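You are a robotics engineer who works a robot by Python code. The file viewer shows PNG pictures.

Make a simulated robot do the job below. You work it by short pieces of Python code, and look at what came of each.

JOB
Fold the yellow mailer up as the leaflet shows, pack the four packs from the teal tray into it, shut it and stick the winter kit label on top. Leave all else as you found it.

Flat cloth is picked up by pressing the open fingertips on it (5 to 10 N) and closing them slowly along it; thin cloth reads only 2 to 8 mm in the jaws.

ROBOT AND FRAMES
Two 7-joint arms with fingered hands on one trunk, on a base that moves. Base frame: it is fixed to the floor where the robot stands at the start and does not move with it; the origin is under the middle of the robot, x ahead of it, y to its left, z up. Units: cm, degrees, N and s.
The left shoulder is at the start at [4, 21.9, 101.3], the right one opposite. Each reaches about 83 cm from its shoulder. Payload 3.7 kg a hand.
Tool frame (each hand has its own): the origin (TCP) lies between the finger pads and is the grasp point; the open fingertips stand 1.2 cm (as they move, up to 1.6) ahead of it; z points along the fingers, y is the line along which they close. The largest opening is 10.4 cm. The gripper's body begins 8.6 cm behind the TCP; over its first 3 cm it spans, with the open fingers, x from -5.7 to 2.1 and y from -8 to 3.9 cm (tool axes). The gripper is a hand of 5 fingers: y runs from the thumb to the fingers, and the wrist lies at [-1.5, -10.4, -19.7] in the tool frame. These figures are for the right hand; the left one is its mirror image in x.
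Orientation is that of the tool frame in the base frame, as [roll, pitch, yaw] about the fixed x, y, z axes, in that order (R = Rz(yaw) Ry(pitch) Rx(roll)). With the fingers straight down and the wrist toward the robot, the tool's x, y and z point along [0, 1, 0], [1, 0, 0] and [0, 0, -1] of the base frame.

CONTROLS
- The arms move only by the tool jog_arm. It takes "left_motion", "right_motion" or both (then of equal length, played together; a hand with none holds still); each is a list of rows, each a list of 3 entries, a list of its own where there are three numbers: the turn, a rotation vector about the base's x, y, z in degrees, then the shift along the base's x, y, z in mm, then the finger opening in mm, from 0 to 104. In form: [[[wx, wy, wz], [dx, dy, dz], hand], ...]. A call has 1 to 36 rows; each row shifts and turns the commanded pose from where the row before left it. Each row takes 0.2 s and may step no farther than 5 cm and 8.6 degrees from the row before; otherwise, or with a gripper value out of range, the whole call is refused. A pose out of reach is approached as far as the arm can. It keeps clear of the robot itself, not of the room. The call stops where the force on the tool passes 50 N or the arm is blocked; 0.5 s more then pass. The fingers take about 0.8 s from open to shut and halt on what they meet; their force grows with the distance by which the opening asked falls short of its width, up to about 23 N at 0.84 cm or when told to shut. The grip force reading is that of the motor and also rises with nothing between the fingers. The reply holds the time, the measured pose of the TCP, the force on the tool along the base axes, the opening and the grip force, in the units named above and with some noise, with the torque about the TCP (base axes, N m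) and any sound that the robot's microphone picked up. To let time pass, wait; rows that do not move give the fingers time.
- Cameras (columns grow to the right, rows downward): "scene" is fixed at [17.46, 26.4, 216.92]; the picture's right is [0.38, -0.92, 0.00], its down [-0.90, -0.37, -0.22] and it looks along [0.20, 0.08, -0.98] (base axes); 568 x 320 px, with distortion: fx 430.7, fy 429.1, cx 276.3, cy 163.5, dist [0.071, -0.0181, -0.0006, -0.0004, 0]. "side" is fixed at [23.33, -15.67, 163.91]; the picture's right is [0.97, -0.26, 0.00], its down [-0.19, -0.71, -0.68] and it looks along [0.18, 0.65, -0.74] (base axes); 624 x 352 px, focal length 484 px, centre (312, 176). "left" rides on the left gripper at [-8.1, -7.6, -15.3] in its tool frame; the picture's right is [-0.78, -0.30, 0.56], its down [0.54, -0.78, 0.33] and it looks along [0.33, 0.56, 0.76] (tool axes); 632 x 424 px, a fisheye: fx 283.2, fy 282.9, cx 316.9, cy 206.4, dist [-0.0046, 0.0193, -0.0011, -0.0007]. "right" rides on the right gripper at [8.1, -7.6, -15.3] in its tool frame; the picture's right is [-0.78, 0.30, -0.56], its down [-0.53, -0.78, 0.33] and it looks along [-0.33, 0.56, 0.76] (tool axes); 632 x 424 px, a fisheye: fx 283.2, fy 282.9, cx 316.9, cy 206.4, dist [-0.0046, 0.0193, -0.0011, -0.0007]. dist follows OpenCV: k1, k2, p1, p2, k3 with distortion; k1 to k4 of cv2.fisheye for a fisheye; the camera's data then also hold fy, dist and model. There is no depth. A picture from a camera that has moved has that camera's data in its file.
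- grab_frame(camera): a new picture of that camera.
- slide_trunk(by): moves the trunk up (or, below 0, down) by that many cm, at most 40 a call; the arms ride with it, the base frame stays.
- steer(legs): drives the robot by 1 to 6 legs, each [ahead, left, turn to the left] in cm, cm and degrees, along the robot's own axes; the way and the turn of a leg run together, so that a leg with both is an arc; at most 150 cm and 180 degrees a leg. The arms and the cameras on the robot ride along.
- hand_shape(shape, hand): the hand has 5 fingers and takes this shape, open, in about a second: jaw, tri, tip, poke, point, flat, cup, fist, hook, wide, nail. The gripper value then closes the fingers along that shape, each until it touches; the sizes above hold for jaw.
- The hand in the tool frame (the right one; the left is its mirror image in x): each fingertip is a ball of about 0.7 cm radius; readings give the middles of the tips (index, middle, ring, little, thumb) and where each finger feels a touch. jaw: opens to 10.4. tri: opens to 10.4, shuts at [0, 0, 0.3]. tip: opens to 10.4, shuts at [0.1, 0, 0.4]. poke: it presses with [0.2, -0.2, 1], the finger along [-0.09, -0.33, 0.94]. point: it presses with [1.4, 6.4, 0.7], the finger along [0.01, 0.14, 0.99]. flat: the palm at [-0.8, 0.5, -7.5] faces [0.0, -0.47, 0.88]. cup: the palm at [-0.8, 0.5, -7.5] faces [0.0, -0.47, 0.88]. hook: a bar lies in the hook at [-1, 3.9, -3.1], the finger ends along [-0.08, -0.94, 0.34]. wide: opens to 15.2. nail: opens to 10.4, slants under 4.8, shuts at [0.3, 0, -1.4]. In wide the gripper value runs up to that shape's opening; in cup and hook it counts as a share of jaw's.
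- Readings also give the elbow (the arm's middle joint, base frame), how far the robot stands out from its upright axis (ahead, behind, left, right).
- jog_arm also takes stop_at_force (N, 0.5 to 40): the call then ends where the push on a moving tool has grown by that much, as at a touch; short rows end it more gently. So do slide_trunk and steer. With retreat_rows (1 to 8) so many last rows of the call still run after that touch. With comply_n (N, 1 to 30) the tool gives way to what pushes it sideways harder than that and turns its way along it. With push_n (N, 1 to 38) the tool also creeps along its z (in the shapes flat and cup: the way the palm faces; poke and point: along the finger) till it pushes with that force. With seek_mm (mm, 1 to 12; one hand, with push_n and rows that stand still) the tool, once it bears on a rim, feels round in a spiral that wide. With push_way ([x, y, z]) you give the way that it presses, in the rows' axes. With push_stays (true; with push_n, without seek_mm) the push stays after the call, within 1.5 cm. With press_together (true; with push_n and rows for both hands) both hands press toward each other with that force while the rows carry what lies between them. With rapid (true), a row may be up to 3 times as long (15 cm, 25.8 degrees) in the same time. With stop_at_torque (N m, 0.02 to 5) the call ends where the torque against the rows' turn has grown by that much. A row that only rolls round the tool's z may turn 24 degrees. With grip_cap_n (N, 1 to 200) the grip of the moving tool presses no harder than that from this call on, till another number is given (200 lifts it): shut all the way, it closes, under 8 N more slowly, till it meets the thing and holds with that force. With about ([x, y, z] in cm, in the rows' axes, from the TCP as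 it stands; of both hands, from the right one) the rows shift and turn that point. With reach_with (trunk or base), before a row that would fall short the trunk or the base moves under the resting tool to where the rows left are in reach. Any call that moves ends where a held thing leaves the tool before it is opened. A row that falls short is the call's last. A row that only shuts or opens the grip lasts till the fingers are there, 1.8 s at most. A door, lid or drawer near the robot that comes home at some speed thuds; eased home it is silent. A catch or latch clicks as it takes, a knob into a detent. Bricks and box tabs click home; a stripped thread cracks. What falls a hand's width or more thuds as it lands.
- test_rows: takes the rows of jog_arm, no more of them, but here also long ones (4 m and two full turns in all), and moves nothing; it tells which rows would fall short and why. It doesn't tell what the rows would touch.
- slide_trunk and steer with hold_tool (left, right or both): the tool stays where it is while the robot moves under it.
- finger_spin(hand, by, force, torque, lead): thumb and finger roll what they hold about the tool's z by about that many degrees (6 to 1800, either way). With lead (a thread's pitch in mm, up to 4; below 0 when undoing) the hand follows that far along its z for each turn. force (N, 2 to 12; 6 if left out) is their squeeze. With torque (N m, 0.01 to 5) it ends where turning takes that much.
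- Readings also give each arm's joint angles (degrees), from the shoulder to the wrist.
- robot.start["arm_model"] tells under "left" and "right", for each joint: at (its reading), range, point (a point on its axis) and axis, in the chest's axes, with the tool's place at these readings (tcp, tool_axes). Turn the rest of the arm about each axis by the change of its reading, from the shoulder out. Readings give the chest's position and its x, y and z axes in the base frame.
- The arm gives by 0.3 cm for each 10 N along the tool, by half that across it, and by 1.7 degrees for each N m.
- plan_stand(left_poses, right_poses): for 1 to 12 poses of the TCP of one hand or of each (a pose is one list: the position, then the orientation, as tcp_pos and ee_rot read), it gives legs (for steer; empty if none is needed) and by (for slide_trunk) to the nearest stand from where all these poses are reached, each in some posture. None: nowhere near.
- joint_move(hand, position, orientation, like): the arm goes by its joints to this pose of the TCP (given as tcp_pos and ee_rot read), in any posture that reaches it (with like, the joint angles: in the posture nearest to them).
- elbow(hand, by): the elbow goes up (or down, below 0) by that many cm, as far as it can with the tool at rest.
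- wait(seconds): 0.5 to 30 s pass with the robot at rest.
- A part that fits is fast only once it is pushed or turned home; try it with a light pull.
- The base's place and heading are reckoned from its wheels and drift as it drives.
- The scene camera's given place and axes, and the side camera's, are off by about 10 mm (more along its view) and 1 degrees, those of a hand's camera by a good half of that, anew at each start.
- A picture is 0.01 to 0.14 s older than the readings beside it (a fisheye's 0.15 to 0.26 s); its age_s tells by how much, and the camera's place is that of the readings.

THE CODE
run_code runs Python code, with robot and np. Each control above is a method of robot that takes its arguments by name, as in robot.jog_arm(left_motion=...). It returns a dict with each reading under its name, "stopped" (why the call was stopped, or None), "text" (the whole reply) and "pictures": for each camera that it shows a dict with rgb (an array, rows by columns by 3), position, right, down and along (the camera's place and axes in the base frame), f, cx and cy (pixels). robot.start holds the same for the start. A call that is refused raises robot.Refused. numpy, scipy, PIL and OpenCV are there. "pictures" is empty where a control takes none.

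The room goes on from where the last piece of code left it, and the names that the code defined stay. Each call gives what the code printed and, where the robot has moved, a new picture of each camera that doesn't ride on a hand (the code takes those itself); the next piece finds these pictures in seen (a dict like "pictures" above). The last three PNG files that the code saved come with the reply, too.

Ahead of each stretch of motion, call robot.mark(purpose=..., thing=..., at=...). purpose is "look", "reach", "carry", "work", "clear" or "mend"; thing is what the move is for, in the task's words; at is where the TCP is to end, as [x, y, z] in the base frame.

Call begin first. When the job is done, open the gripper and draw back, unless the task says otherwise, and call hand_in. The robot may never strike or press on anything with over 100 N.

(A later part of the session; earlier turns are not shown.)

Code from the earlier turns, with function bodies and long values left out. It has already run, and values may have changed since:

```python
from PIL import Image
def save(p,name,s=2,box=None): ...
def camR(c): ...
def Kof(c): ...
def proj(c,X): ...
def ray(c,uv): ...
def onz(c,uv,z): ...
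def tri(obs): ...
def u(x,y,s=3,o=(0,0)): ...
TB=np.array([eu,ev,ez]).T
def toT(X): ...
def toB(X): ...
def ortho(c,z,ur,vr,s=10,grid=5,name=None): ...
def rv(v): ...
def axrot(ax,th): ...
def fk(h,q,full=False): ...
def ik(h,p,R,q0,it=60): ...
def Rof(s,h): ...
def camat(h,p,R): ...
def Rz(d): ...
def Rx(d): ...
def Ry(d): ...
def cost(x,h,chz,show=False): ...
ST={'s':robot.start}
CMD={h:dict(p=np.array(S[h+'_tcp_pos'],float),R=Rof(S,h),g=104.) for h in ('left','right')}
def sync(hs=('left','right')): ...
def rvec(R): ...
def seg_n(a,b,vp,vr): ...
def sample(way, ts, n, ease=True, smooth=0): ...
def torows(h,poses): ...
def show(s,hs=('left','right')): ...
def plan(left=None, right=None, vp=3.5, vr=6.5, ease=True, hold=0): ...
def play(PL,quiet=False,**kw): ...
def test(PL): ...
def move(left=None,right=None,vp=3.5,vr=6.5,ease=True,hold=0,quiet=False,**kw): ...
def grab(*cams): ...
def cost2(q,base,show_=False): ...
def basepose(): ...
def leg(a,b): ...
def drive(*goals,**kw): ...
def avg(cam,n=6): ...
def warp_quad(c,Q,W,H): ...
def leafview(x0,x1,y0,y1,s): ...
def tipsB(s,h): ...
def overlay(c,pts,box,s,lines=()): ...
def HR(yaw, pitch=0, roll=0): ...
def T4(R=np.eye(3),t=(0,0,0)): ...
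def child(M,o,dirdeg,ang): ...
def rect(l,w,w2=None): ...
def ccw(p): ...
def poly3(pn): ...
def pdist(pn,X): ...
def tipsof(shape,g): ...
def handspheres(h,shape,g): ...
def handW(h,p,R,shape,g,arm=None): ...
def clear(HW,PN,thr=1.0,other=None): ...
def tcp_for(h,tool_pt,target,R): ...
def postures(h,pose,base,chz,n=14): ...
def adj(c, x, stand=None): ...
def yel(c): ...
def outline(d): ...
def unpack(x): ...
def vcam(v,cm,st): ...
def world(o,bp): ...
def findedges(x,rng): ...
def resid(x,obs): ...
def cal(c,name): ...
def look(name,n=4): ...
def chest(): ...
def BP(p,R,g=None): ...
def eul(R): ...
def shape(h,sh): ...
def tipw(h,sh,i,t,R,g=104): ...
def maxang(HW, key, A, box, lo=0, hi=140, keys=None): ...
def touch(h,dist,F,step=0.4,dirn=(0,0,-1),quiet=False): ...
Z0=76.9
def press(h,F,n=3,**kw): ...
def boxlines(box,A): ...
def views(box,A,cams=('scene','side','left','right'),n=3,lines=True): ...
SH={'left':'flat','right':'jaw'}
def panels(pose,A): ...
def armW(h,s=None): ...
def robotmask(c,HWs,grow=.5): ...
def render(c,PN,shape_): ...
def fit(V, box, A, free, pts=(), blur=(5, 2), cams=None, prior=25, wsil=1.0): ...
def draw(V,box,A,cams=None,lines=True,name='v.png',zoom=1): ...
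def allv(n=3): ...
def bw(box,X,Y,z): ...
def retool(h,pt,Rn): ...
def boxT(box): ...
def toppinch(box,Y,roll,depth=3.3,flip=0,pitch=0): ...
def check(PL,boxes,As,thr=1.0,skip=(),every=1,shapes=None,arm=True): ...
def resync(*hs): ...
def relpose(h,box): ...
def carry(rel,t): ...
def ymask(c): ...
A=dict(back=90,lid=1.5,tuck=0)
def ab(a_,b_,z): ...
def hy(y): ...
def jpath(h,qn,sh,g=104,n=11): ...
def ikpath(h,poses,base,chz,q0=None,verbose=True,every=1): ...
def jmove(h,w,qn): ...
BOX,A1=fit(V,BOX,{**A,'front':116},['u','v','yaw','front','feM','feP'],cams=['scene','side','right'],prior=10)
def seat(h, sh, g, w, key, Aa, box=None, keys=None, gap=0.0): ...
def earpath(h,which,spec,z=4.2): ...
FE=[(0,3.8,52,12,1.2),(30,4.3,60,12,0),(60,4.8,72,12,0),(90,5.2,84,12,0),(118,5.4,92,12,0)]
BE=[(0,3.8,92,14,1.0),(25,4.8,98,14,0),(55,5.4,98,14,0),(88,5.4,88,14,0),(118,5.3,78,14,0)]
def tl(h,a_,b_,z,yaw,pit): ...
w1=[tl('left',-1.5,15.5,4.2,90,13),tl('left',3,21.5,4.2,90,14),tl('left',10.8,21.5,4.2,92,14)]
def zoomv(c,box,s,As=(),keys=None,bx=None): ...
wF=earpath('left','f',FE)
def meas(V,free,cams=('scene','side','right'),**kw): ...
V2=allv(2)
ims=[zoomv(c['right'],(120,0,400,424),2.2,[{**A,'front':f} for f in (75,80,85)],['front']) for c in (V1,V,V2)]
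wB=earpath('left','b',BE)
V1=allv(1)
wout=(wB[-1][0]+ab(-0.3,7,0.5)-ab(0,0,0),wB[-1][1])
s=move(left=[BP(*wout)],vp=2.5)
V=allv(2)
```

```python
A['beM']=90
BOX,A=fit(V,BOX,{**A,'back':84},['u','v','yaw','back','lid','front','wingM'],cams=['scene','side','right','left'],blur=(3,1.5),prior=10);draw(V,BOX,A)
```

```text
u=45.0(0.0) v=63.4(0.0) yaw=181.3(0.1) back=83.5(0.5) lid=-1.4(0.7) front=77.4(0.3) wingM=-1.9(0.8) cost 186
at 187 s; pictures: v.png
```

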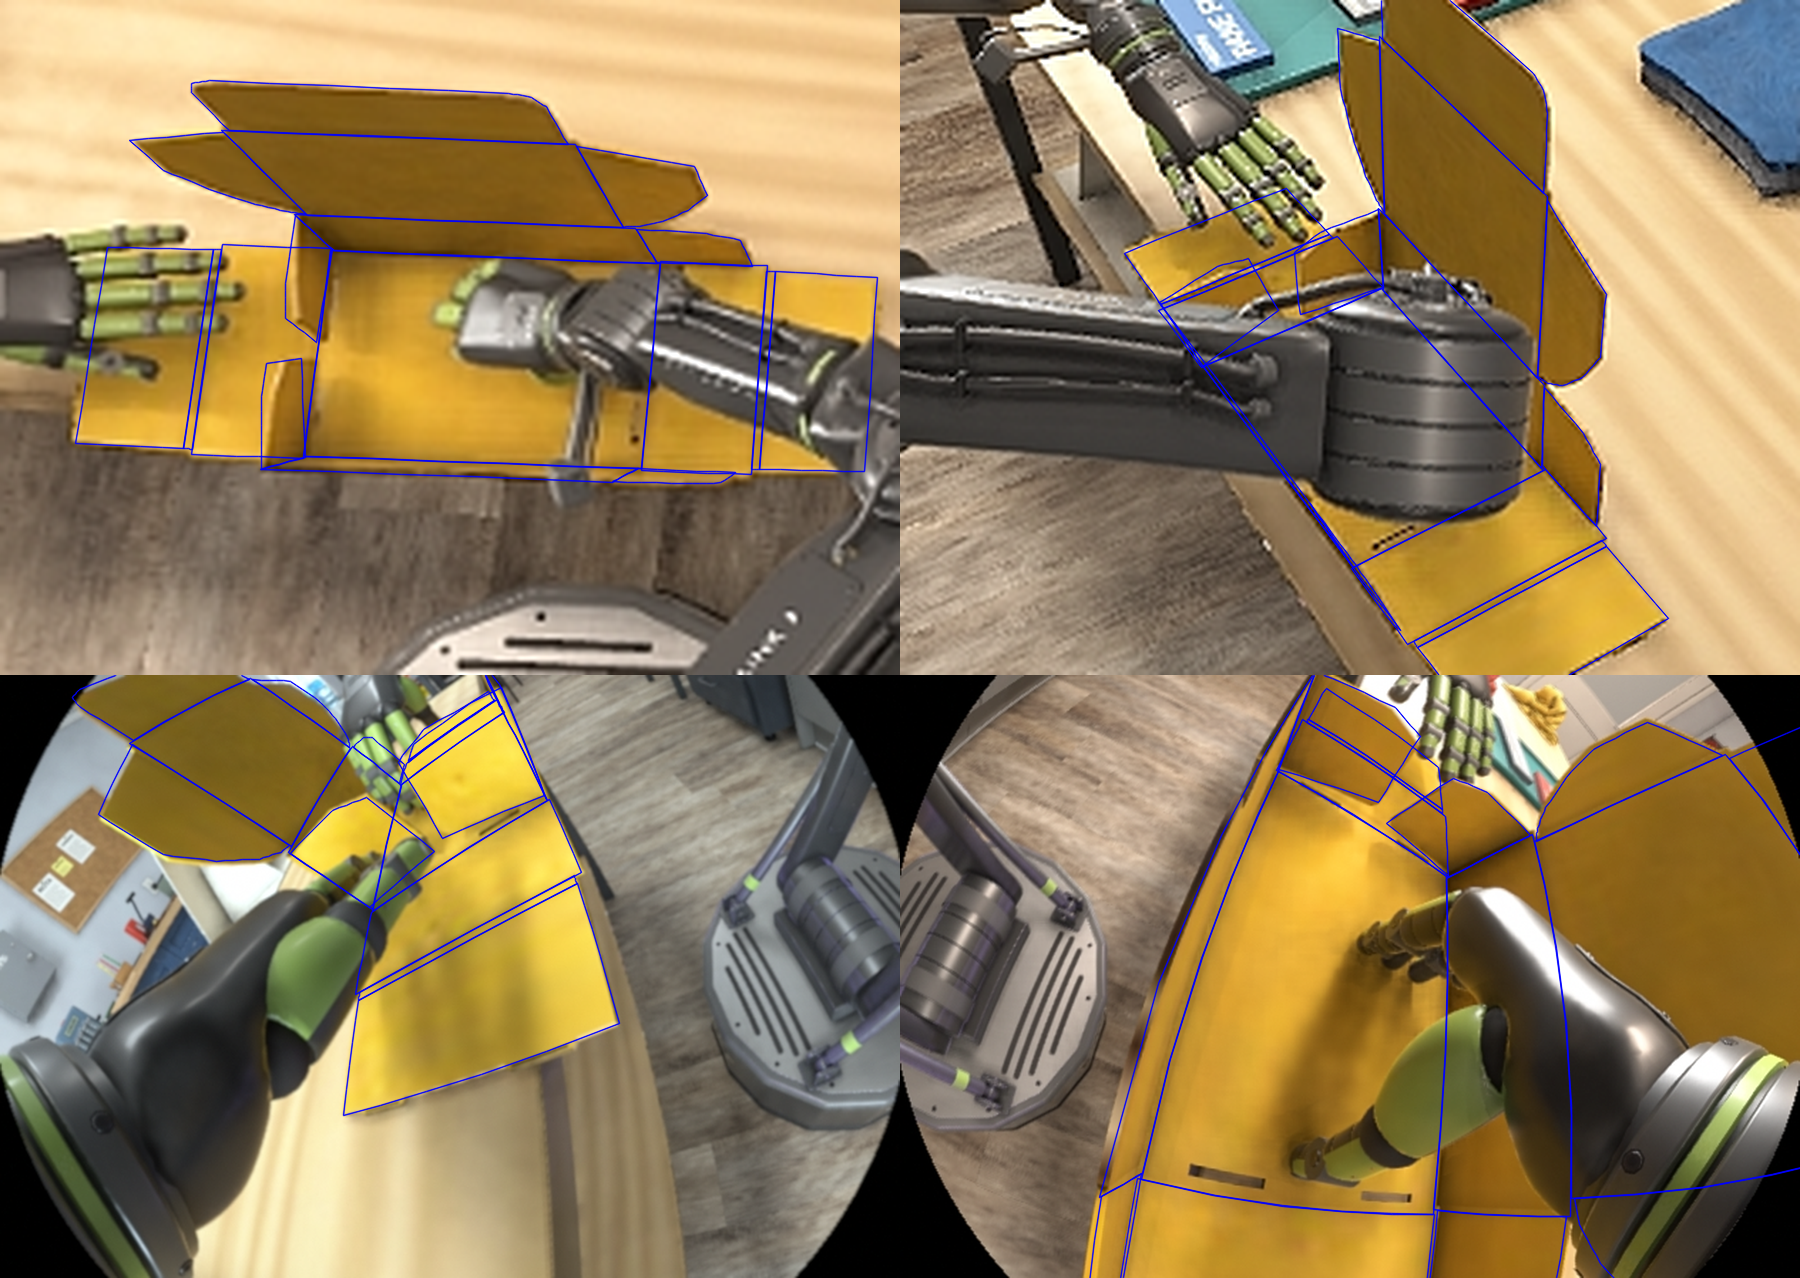

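```python
A.update(beM=94,feM=85,wingM=0,lid=-1)
holdR=(ab(-0.2,-10,1.35),HR(hy(84),1.0))
def sidepath(h,spec):
    sg=1 if h=='left' else -1;S_='M' if sg>0 else 'P';out=[]
    for th,a_,r,yaw,pit,gap in spec:
        f=np.radians(th);t=ab(a_,sg*(12.1+r*np.cos(f)+.9*np.sin(f)),r*np.sin(f)-.9*np.cos(f));Aa={**A,'side'+S_:th};ks=['side'+S_,'top'+S_,'inner'+S_]
        w,who,tt=seat(h,'flat',104,tipw(h,'flat',1,t,HR(hy(-sg*yaw),pit)),ks[0],Aa,keys=ks,gap=gap)
        print(th,who,round(tt,1),clear(handW(h,*w,'flat',104),{k:v for k,v in panels(BOX,Aa).items() if k not in ks},1.0));out.append(w)
    return out
SP=[(0,-6.2,6.5,42,27,1.0),(24,-6.1,6.5,44,24,0),(45,-4,6.5,58,20,0),(68,-2,6.5,76,17,0),(89,-1,6.4,86,15,0)]
wS=sidepath('left',SP)
wpre=[tl('left',-6,20,5,65,17),tl('left',-12.5,19.5,3,48,24),(wS[0][0]+ab(-5,0,0)-ab(0,0,0),wS[0][1])]
PL=plan(left=[BP(*w) for w in wpre+wS],vp=2.2);print(len(PL['left']),test(PL).split('\n')[0])
PLa=plan(left=[BP(*w) for w in wpre+wS[:1]],vp=2.5);check(PLa,BOX,A,0.9,arm=False);
```

```text
0 little2 1.6 ['ring3~TABLE 0.1']
24 middle3 -0.2 []
45 middle3 -0.2 []
68 middle3 -0.1 []
89 middle3 -0.1 ['middle3~feM 0.1']
25 every row is in reach
13 left ['ring3~TABLE 0.1']
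at 189 s; pictures: scene, side
```

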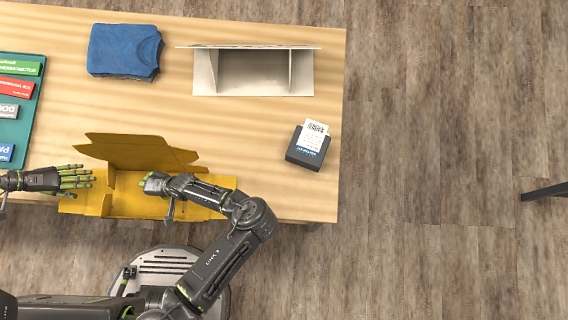

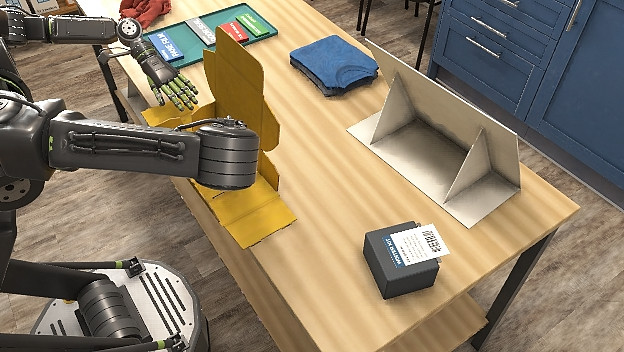

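```python
SP[0]=(0,-6.8,6.5,42,27,1.0);SP[1]=(24,-6.6,6.5,44,24,0);wS=sidepath('left',SP)
wpre=[tl('left',-6,20,5,65,17),tl('left',-12.5,19.5,3,48,24),(wS[0][0]+ab(-5,0,0)-ab(0,0,0),wS[0][1])]
def unpress(h,F): CMD[h]['p']=np.array(ST['s'][h+'_tcp_pos'],float)-[0,0,0.055*F]
unpress('right',22);pR=toT(ST['s']['right_tcp_pos'])
robot.mark(purpose='reach',thing='yellow mailer: left side flap (right hand moves its hold)',at=toB(wS[0][0]).tolist())
up_=np.array([0,0,1.2])
s=move(left=[BP(*w) for w in wpre+wS[:1]],right=[BP(pR+up_,TB.T@CMD['right']['R']),BP(holdR[0]+up_,holdR[1]),BP(holdR[0]+up_*.7,holdR[1]),BP(holdR[0]+up_*.5,holdR[1])],vp=2.5)
s=press('right',22,n=4)
V=allv(2);BOX,A=fit(V,BOX,A,['u','v','yaw','back','lid','front'],cams=['scene','side','right'],blur=(2,),prior=10);draw(V,BOX,A)
```

```text
0 little2 1.3 ['ring3~TABLE 0.7']
24 middle3 -0.2 []
45 middle3 -0.2 []
68 middle3 -0.1 []
89 middle3 -0.1 ['middle3~feM 0.1']
t 193.3 stopped None
left T [30.66 86.72 68.11] err [ 0.07  0.03 -0.03] rot err [-0.  -0.   0.3] F [-0.56  0.83  0.1 ] w 0.0 ff 0.0 q [ -36.   38.  -13.  104.  126.  -18. -111.]
right T [44.85 53.   78.96] err [-0.19 -0.43  0.11] rot err [-0.5  0.1 -0.9] F [-0.28  0.41 -0.7 ] w 10.07 ff 0.1 q [  79.   49. -115.  102.  108.  -29.  -50.]
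  | left joints allow a turn about the tool's z of: [270.0, -110.0]
  | right joints allow a turn about the tool's z of: [0.0, -160.0]
t 194.6 stopped None
right T [44.96 53.23 78.21] err [-0.08 -0.2  -0.64] rot err [ 0.7 -0.4 -0.9] F [-1.12 -5.11 19.4 ] w 9.93 ff 0.1 q [  77.   49. -114.  100.  108.  -27.  -53.]
  | left_mean force: [0.19, 0.19, 0.15]
  | right_mean force: [-0.25, -2.73, 11.71]
  | right_still pressing with: 22
  | right_touch: [-, [-0.79, 5.98, 1.11], -, -, [0.03, -6.11, 0.69]]
  | right joints allow a turn about the tool's z of: [0.0, -160.0]
u=44.8(0.1) v=63.4(0.1) yaw=181.4(0.1) back=81.8(0.7) lid=0.6(0.9) front=77.9(0.4) cost 194
at 195 s; pictures: scene, side, v.png
```

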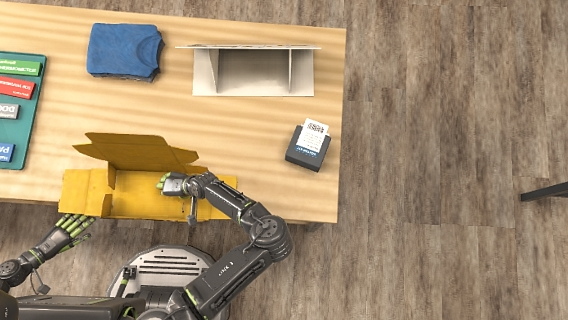

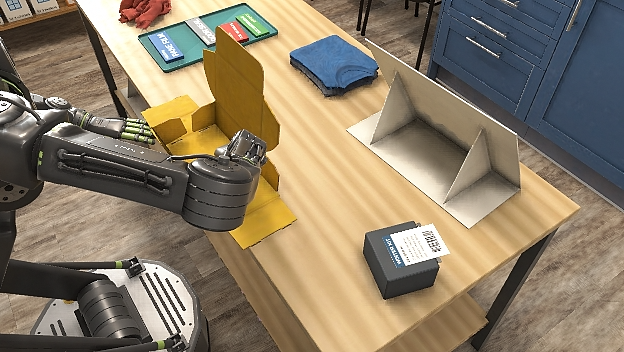

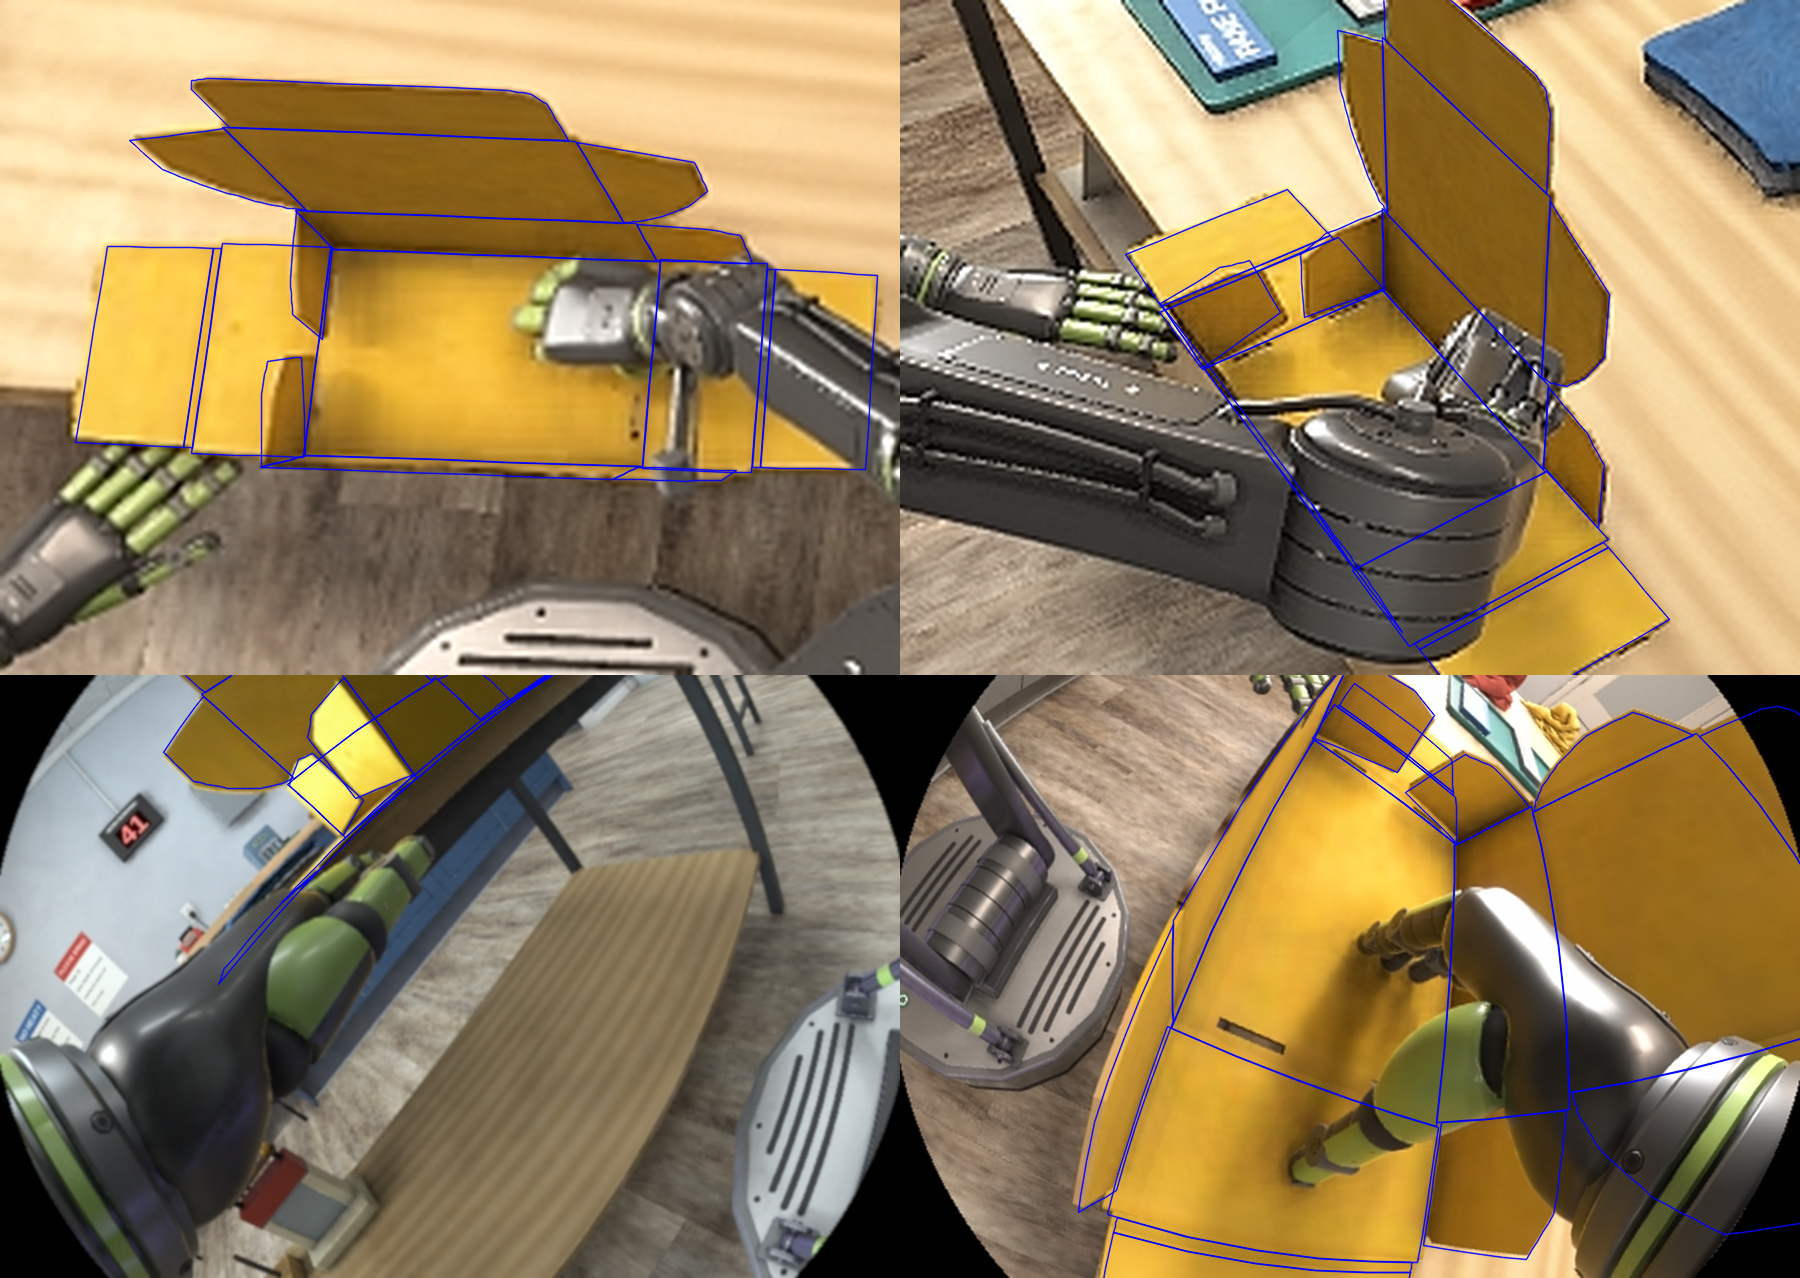

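```python
A.update(feM=90);wS=sidepath('left',SP)
PL=plan(left=[BP(*w) for w in wS[1:]],vp=1.5,vr=5,hold=2);print(test(PL).split('\n')[0])
robot.mark(purpose='work',thing='yellow mailer: raise the left side wall',at=toB(wS[-1][0]).tolist())
s=play(PL)
V=allv(2);BOX,A=fit(V,BOX,{**A,'sideM':88},['u','v','yaw','back','lid','front','sideM','rollM'],cams=['scene','side','right'],blur=(2,),prior=10);draw(V,BOX,A)
```

```text
0 little2 1.3 ['ring3~TABLE 1.0']
24 middle3 -0.2 []
45 middle3 -0.2 []
68 middle3 -0.1 []
89 middle3 -0.1 ['middle3~feM 0.5']
every row is in reach
t 198.3 stopped None
left T [41.29 86.34 78.5 ] err [-0.24  0.38 -0.1 ] rot err [-0.3 -0.1 -0.2] F [-2.41  7.17  0.  ] w 9.58 ff 0.0 q [ 25.  58. -50.  98. 111. -52. -79.]
  | left_mean force: [-3.03, 4.75, -0.62]
  | left_touch: [-, [0.39, 11.58, -2.12], -, -, -]
  | right_mean force: [1.54, 0.65, 20.34]
  | right_still pressing with: 22
  | right_touch: [-, [-0.7, 6.54, 0.99], -, -, [-0.26, -6.17, 0.57]]
  | left joints allow a turn about the tool's z of: [150.0, -30.0]
u=46.2(0.1) v=63.6(0.1) yaw=176.8(0.1) back=81.3(0.6) lid=1.8(0.9) front=78.4(0.4) sideM=92.0(2.7) rollM=2.9(5.4) cost 133
at 198 s; pictures: scene, side, v.png
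```

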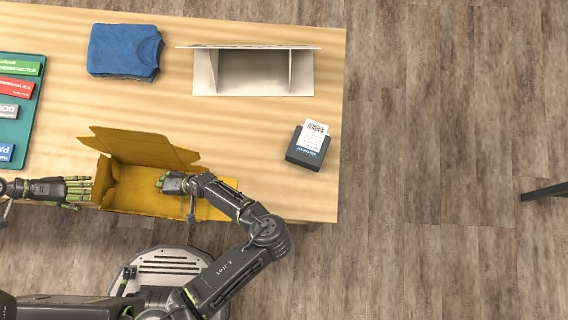

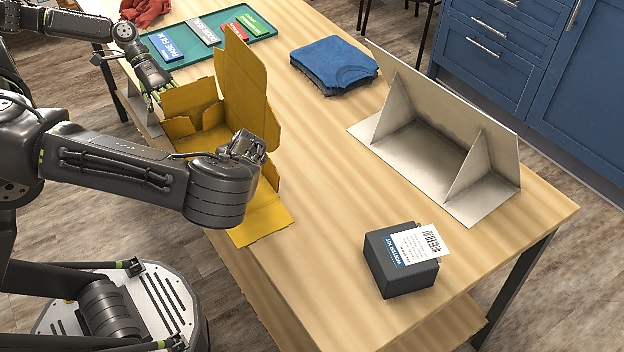

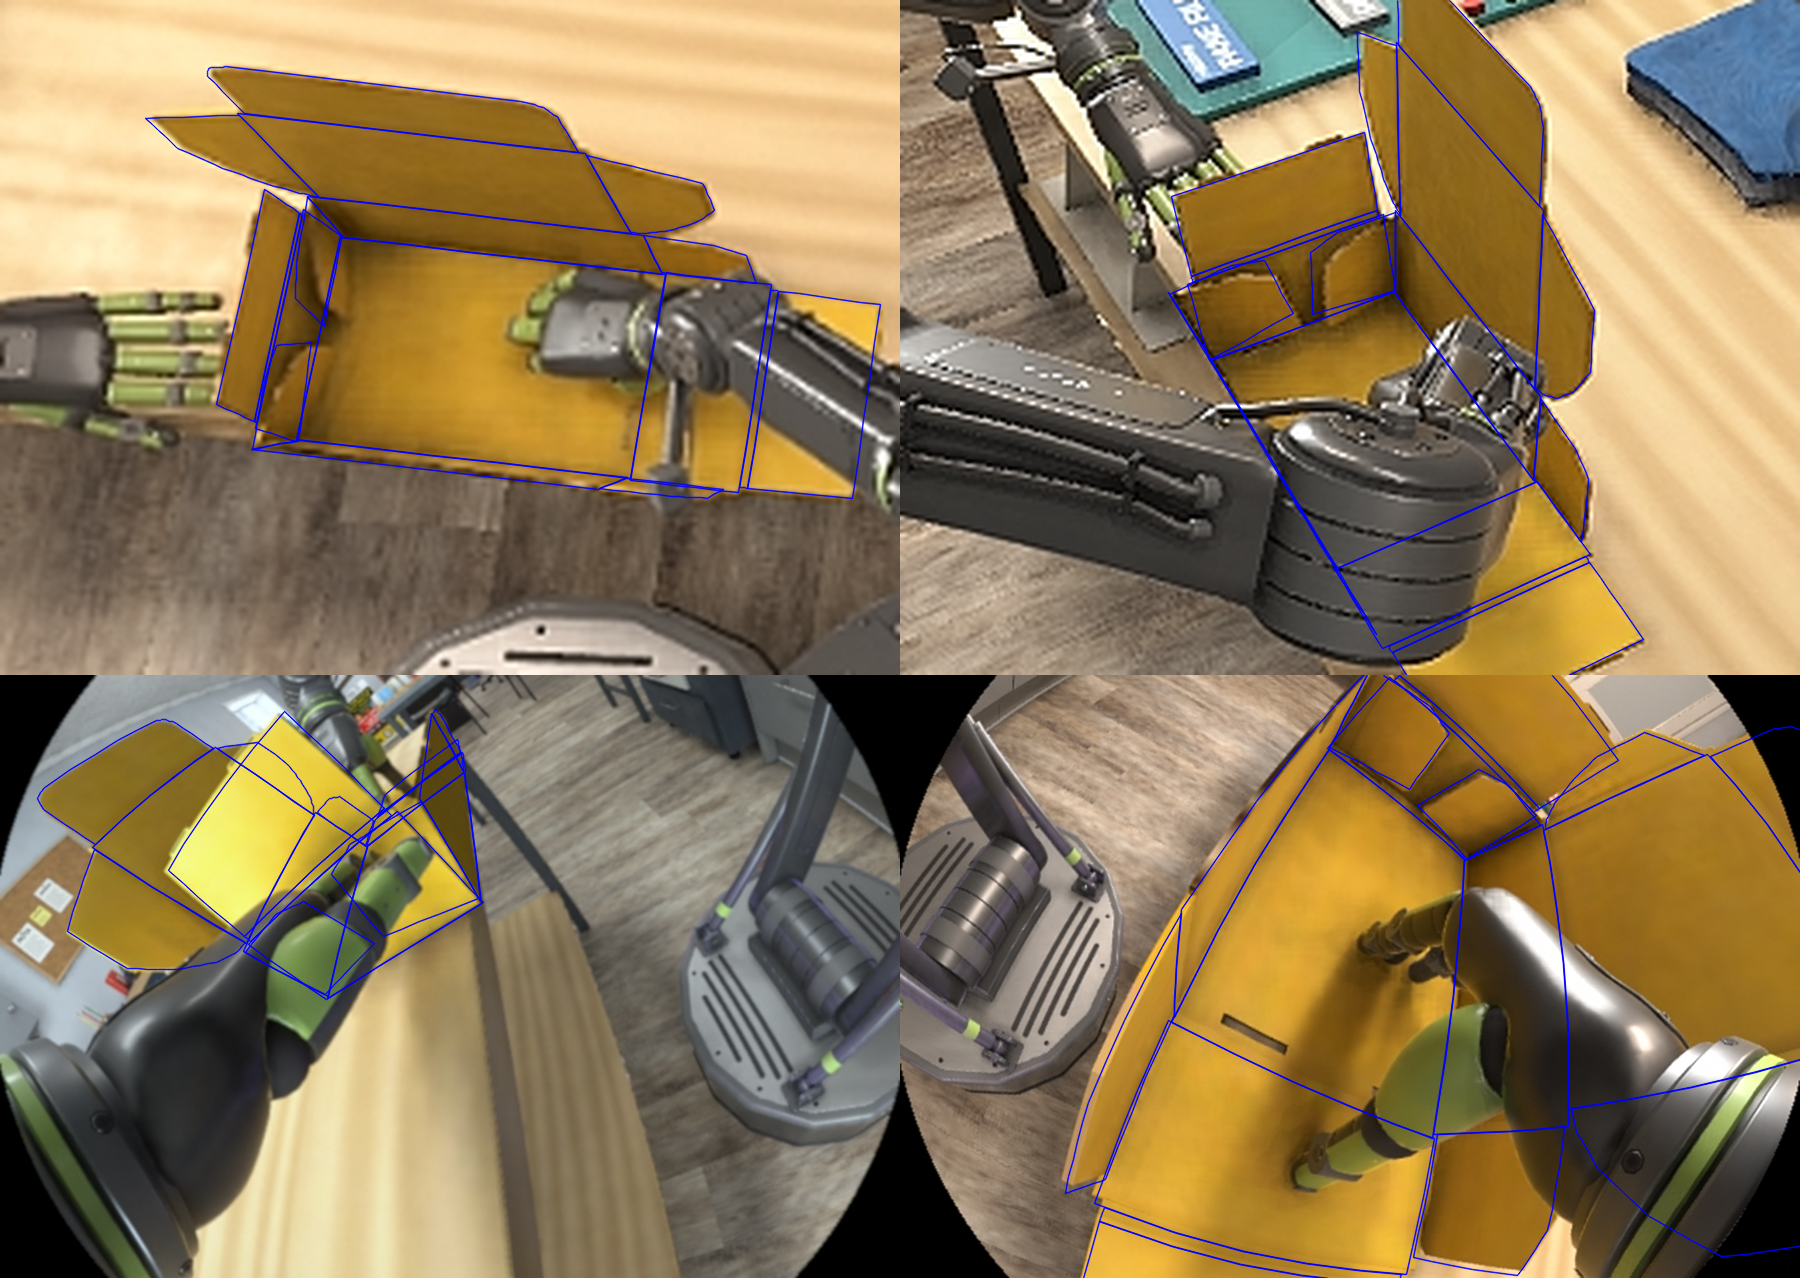

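```python
A.update(sideM=90,rollM=0,feM=97,beM=100,back=82,lid=1,front=78)
def rollpath(h,spec,a0=-1.2,r=5.1):
    sg=1 if h=='left' else -1;S_='M' if sg>0 else 'P';out=[]
    for th,ph,beta,g,gap in spec:
        Aa={**A,'side'+S_:th,'roll'+S_:ph};PN=panels(BOX,Aa);M=PN['inner'+S_][0];t=M[:3,3]+M[:3,0]*r-M[:3,2]*(0.8+gap)
        R=HR(hy(-sg*90),beta);t=t+ab(a0+1.1,0,0)-ab(0,0,0);w=tipw(h,'jaw',1,t,R,g)
        HW=handW(h,*w,'jaw',g);th_=w[0]+R@tipsof('jaw',g)[4];q=Rz(-BOX[2]+180)@(th_-[BOX[0],BOX[1],Z0])
        print(th,ph,'thumb b,z',(q[1:]*[sg,1]).round(1),clear(HW,{k:v for k,v in PN.items() if k[:2] not in('fe','be')},0.7,armW('right' if sg>0 else 'left')));out.append((*w,g))
    return out
RP=[(66,0,46,70,2.0),(79,3,50,62,0),(90,12,52,56,0),(90,48,42,54,0),(90,90,27,59,0),(90,120,15,50,0),(90,150,6,36,0),(90,172,0,18,0)]
wRo=rollpath('left',RP)
pre=tipw('left','jaw',1,ab(-0.1,24.5,12.5),HR(hy(-90),42),104)
print(clear(handW('left',*pre,'flat',104),panels(BOX,{**A,'sideM':62}),2),clear(handW('left',*pre,'jaw',104),panels(BOX,{**A,'sideM':62}),2))
back=tl('left',-1,20,6.5,88,20)
PL=plan(left=[BP(*back),BP(*pre)],vp=2.8);check(PL,BOX,{**A,'sideM':66},0.5,arm=False)
print(test(plan(left=[BP(*back),BP(*pre)]+[BP(*w) for w in wRo],vp=2)).split('\n')[0])
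```

```text
66 0 thumb b,z [26.2  5.4] []
79 3 thumb b,z [20.3  7.6] ['middle3~innerM 0.0']
90 12 thumb b,z [16.2  8.3] ['middle3~innerM -0.0']
90 48 thumb b,z [13.8  8.1] ['middle3~innerM 0.0']
90 90 thumb b,z [13.2  6. ] ['thumb3~sideM 0.3', 'middle3~innerM -0.0']
90 120 thumb b,z [13.   4.9] ['thumb3~sideM 0.1', 'middle3~innerM 0.0']
90 150 thumb b,z [13.3  3.7] ['thumb3~sideM 0.4', 'middle3~innerM 0.0']
90 172 thumb b,z [13.3  3.2] ['thumb3~sideM 0.4', 'index3~innerM -0.0']
[] []
0 left ['middle3~sideM -0.8', 'middle2~topM -0.5', 'middle2~innerM -0.1']
1 left ['middle3~sideM -0.1', 'middle3~topM 0.2']
every row is in reach
at 198 s; pictures: scene, side
```

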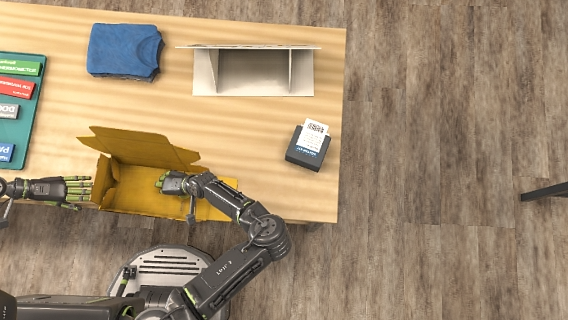

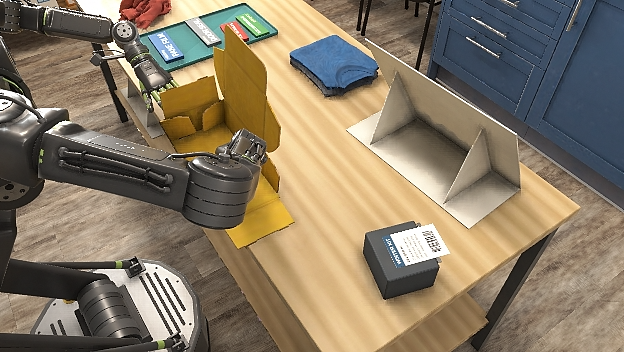

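```python
robot.mark(purpose='reach',thing='yellow mailer: left inner wall',at=toB(wRo[0][0]).tolist())
s=play(PL);shape('left','jaw');SH['left']='jaw';CMD['left']['g']=104
V=allv(2);BOX,A=fit(V,BOX,{**A,'sideM':66},['u','v','yaw','back','lid','front','sideM','rollM'],cams=['scene','side','right','left'],blur=(2,),prior=10);draw(V,BOX,A)
```

```text
t 201.2 stopped None
left T [46.48 92.73 85.71] err [-0.1  -0.1  -0.05] rot err [ 0.  -0.1 -0. ] F [-0.76 -0.37  0.1 ] w 9.58 ff 0.1 q [  33.   49.  -40.   62.  138.  -90. -105.]
  | right_still pressing with: 22
  | right_touch: [-, [-0.78, 6.18, 1.17], -, -, [-0.02, -6.02, 0.8]]
  | left joints allow a turn about the tool's z of: [80.0, -80.0]
[[-0.59, 5.89, 0.23], [1.07, 6.16, 0.48], [2.88, 6.49, -0.11], [4.51, 6.13, -2.22], [-0.77, -5.29, 0.39]] 9.75
u=46.2(0.0) v=63.6(0.0) yaw=176.6(0.1) back=81.6(0.6) lid=1.3(0.9) front=78.6(0.3) sideM=55.6(2.1) rollM=5.2(4.5) cost 113
at 205 s; pictures: scene, side, v.png
```

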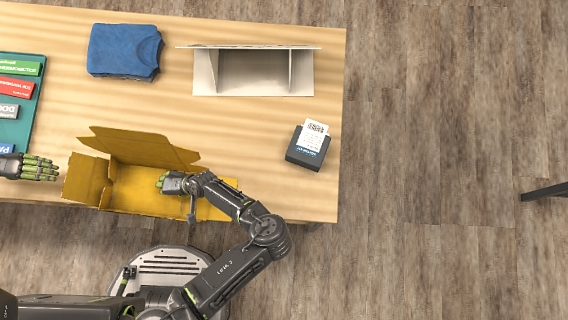

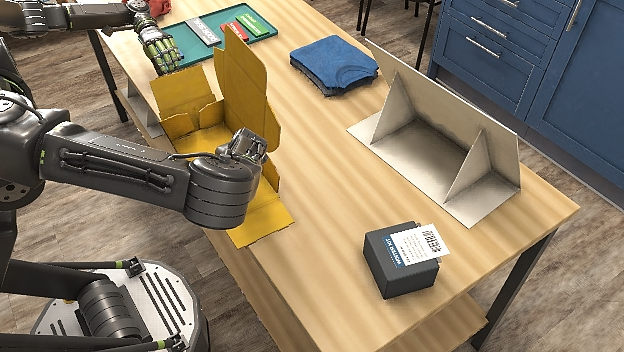

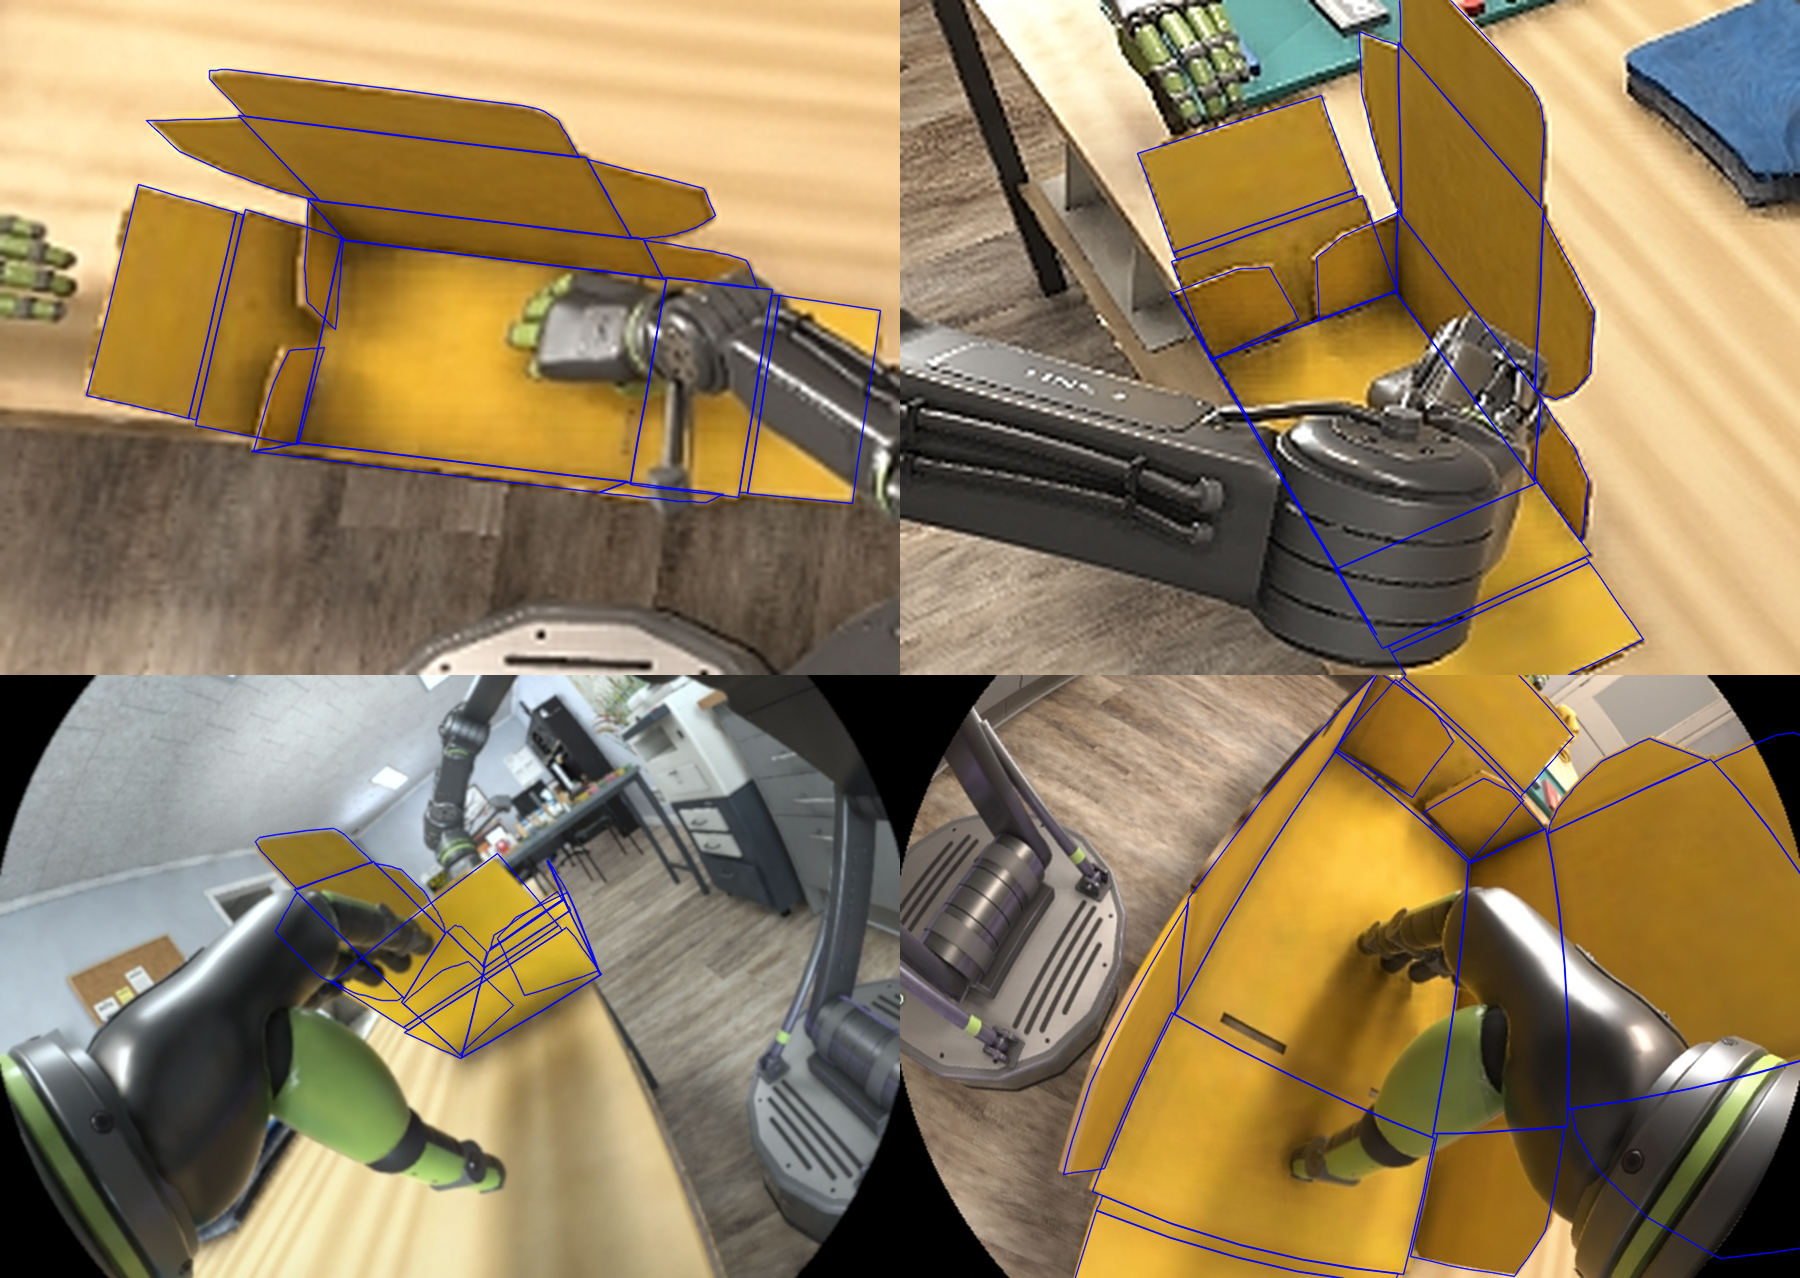

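```python
A.update(feM=94,beM=95)
RP=[(57,2,44,70,1.0),(68,3,47,66,0),(79,5,50,62,0),(90,12,52,56,0),(90,30,47,54,0),(90,50,42,54,0),(90,70,35,56,0),(90,92,27,59,0),(90,120,15,50,0),(90,150,6,35,0),(90,172,0,17,0)]
wRo=rollpath('left',RP)
robot.mark(purpose='work',thing='yellow mailer: roll the left side over the ears',at=toB(wRo[-1][0]).tolist())
s=move(left=[BP(*w) for w in wRo[:8]],vp=1.5,vr=5,hold=2)
V=allv(2);BOX,A=fit(V,BOX,{**A,'sideM':90,'rollM':92},['u','v','yaw','back','lid','front'],cams=['scene','side','right'],blur=(2,),prior=10);draw(V,BOX,A)
```

```text
57 2 thumb b,z [27.1  5. ] ['middle2~innerM 0.5']
68 3 thumb b,z [23.3  6.8] ['middle2~innerM -0.0']
79 5 thumb b,z [20.1  7.7] ['middle3~innerM 0.0']
90 12 thumb b,z [16.2  8.3] ['middle3~innerM 0.0']
90 30 thumb b,z [14.9  8.5] ['middle3~innerM 0.0']
90 50 thumb b,z [13.7  8. ] ['middle3~innerM 0.0']
90 70 thumb b,z [13.1  7.1] ['thumb3~sideM 0.2', 'thumb3~topM 0.6', 'middle3~innerM -0.0']
90 92 thumb b,z [13.2  5.9] ['thumb3~sideM 0.3', 'middle3~innerM 0.0']
90 120 thumb b,z [13.   4.9] ['thumb3~sideM 0.1', 'middle3~innerM -0.0']
90 150 thumb b,z [13.2  3.8] ['thumb3~sideM 0.3', 'middle3~innerM -0.0']
90 172 thumb b,z [13.2  3.2] ['thumb3~sideM 0.3', 'index3~innerM -0.0']
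t 209.9 stopped None
left T [45.85 73.52 84.84] err [ 0.21 -0.14  0.19] rot err [-0.3 -0.4  0.4] F [1.02 0.5  3.2 ] w 6.17 ff 0.1 q [ 39.  42. -56.  92. 116. -57. -77.]
  | left_mean force: [0.11, 0.68, 2.82]
  | left_touch: [[-0.62, 3.38, 1.04], [1.03, 3.91, 1.25], -, -, -]
  | right_mean force: [1.42, -0.22, 21.87]
  | right_still pressing with: 22
  | right_touch: [-, [-0.85, 6.31, 1.13], -, -, [0.38, -6.29, 0.85]]
  | left joints allow a turn about the tool's z of: [130.0, -40.0]
u=46.0(0.1) v=63.6(0.1) yaw=176.7(0.1) back=80.0(0.7) lid=3.3(0.9) front=78.6(0.4) cost 136
at 213 s; pictures: scene, side, v.png
```

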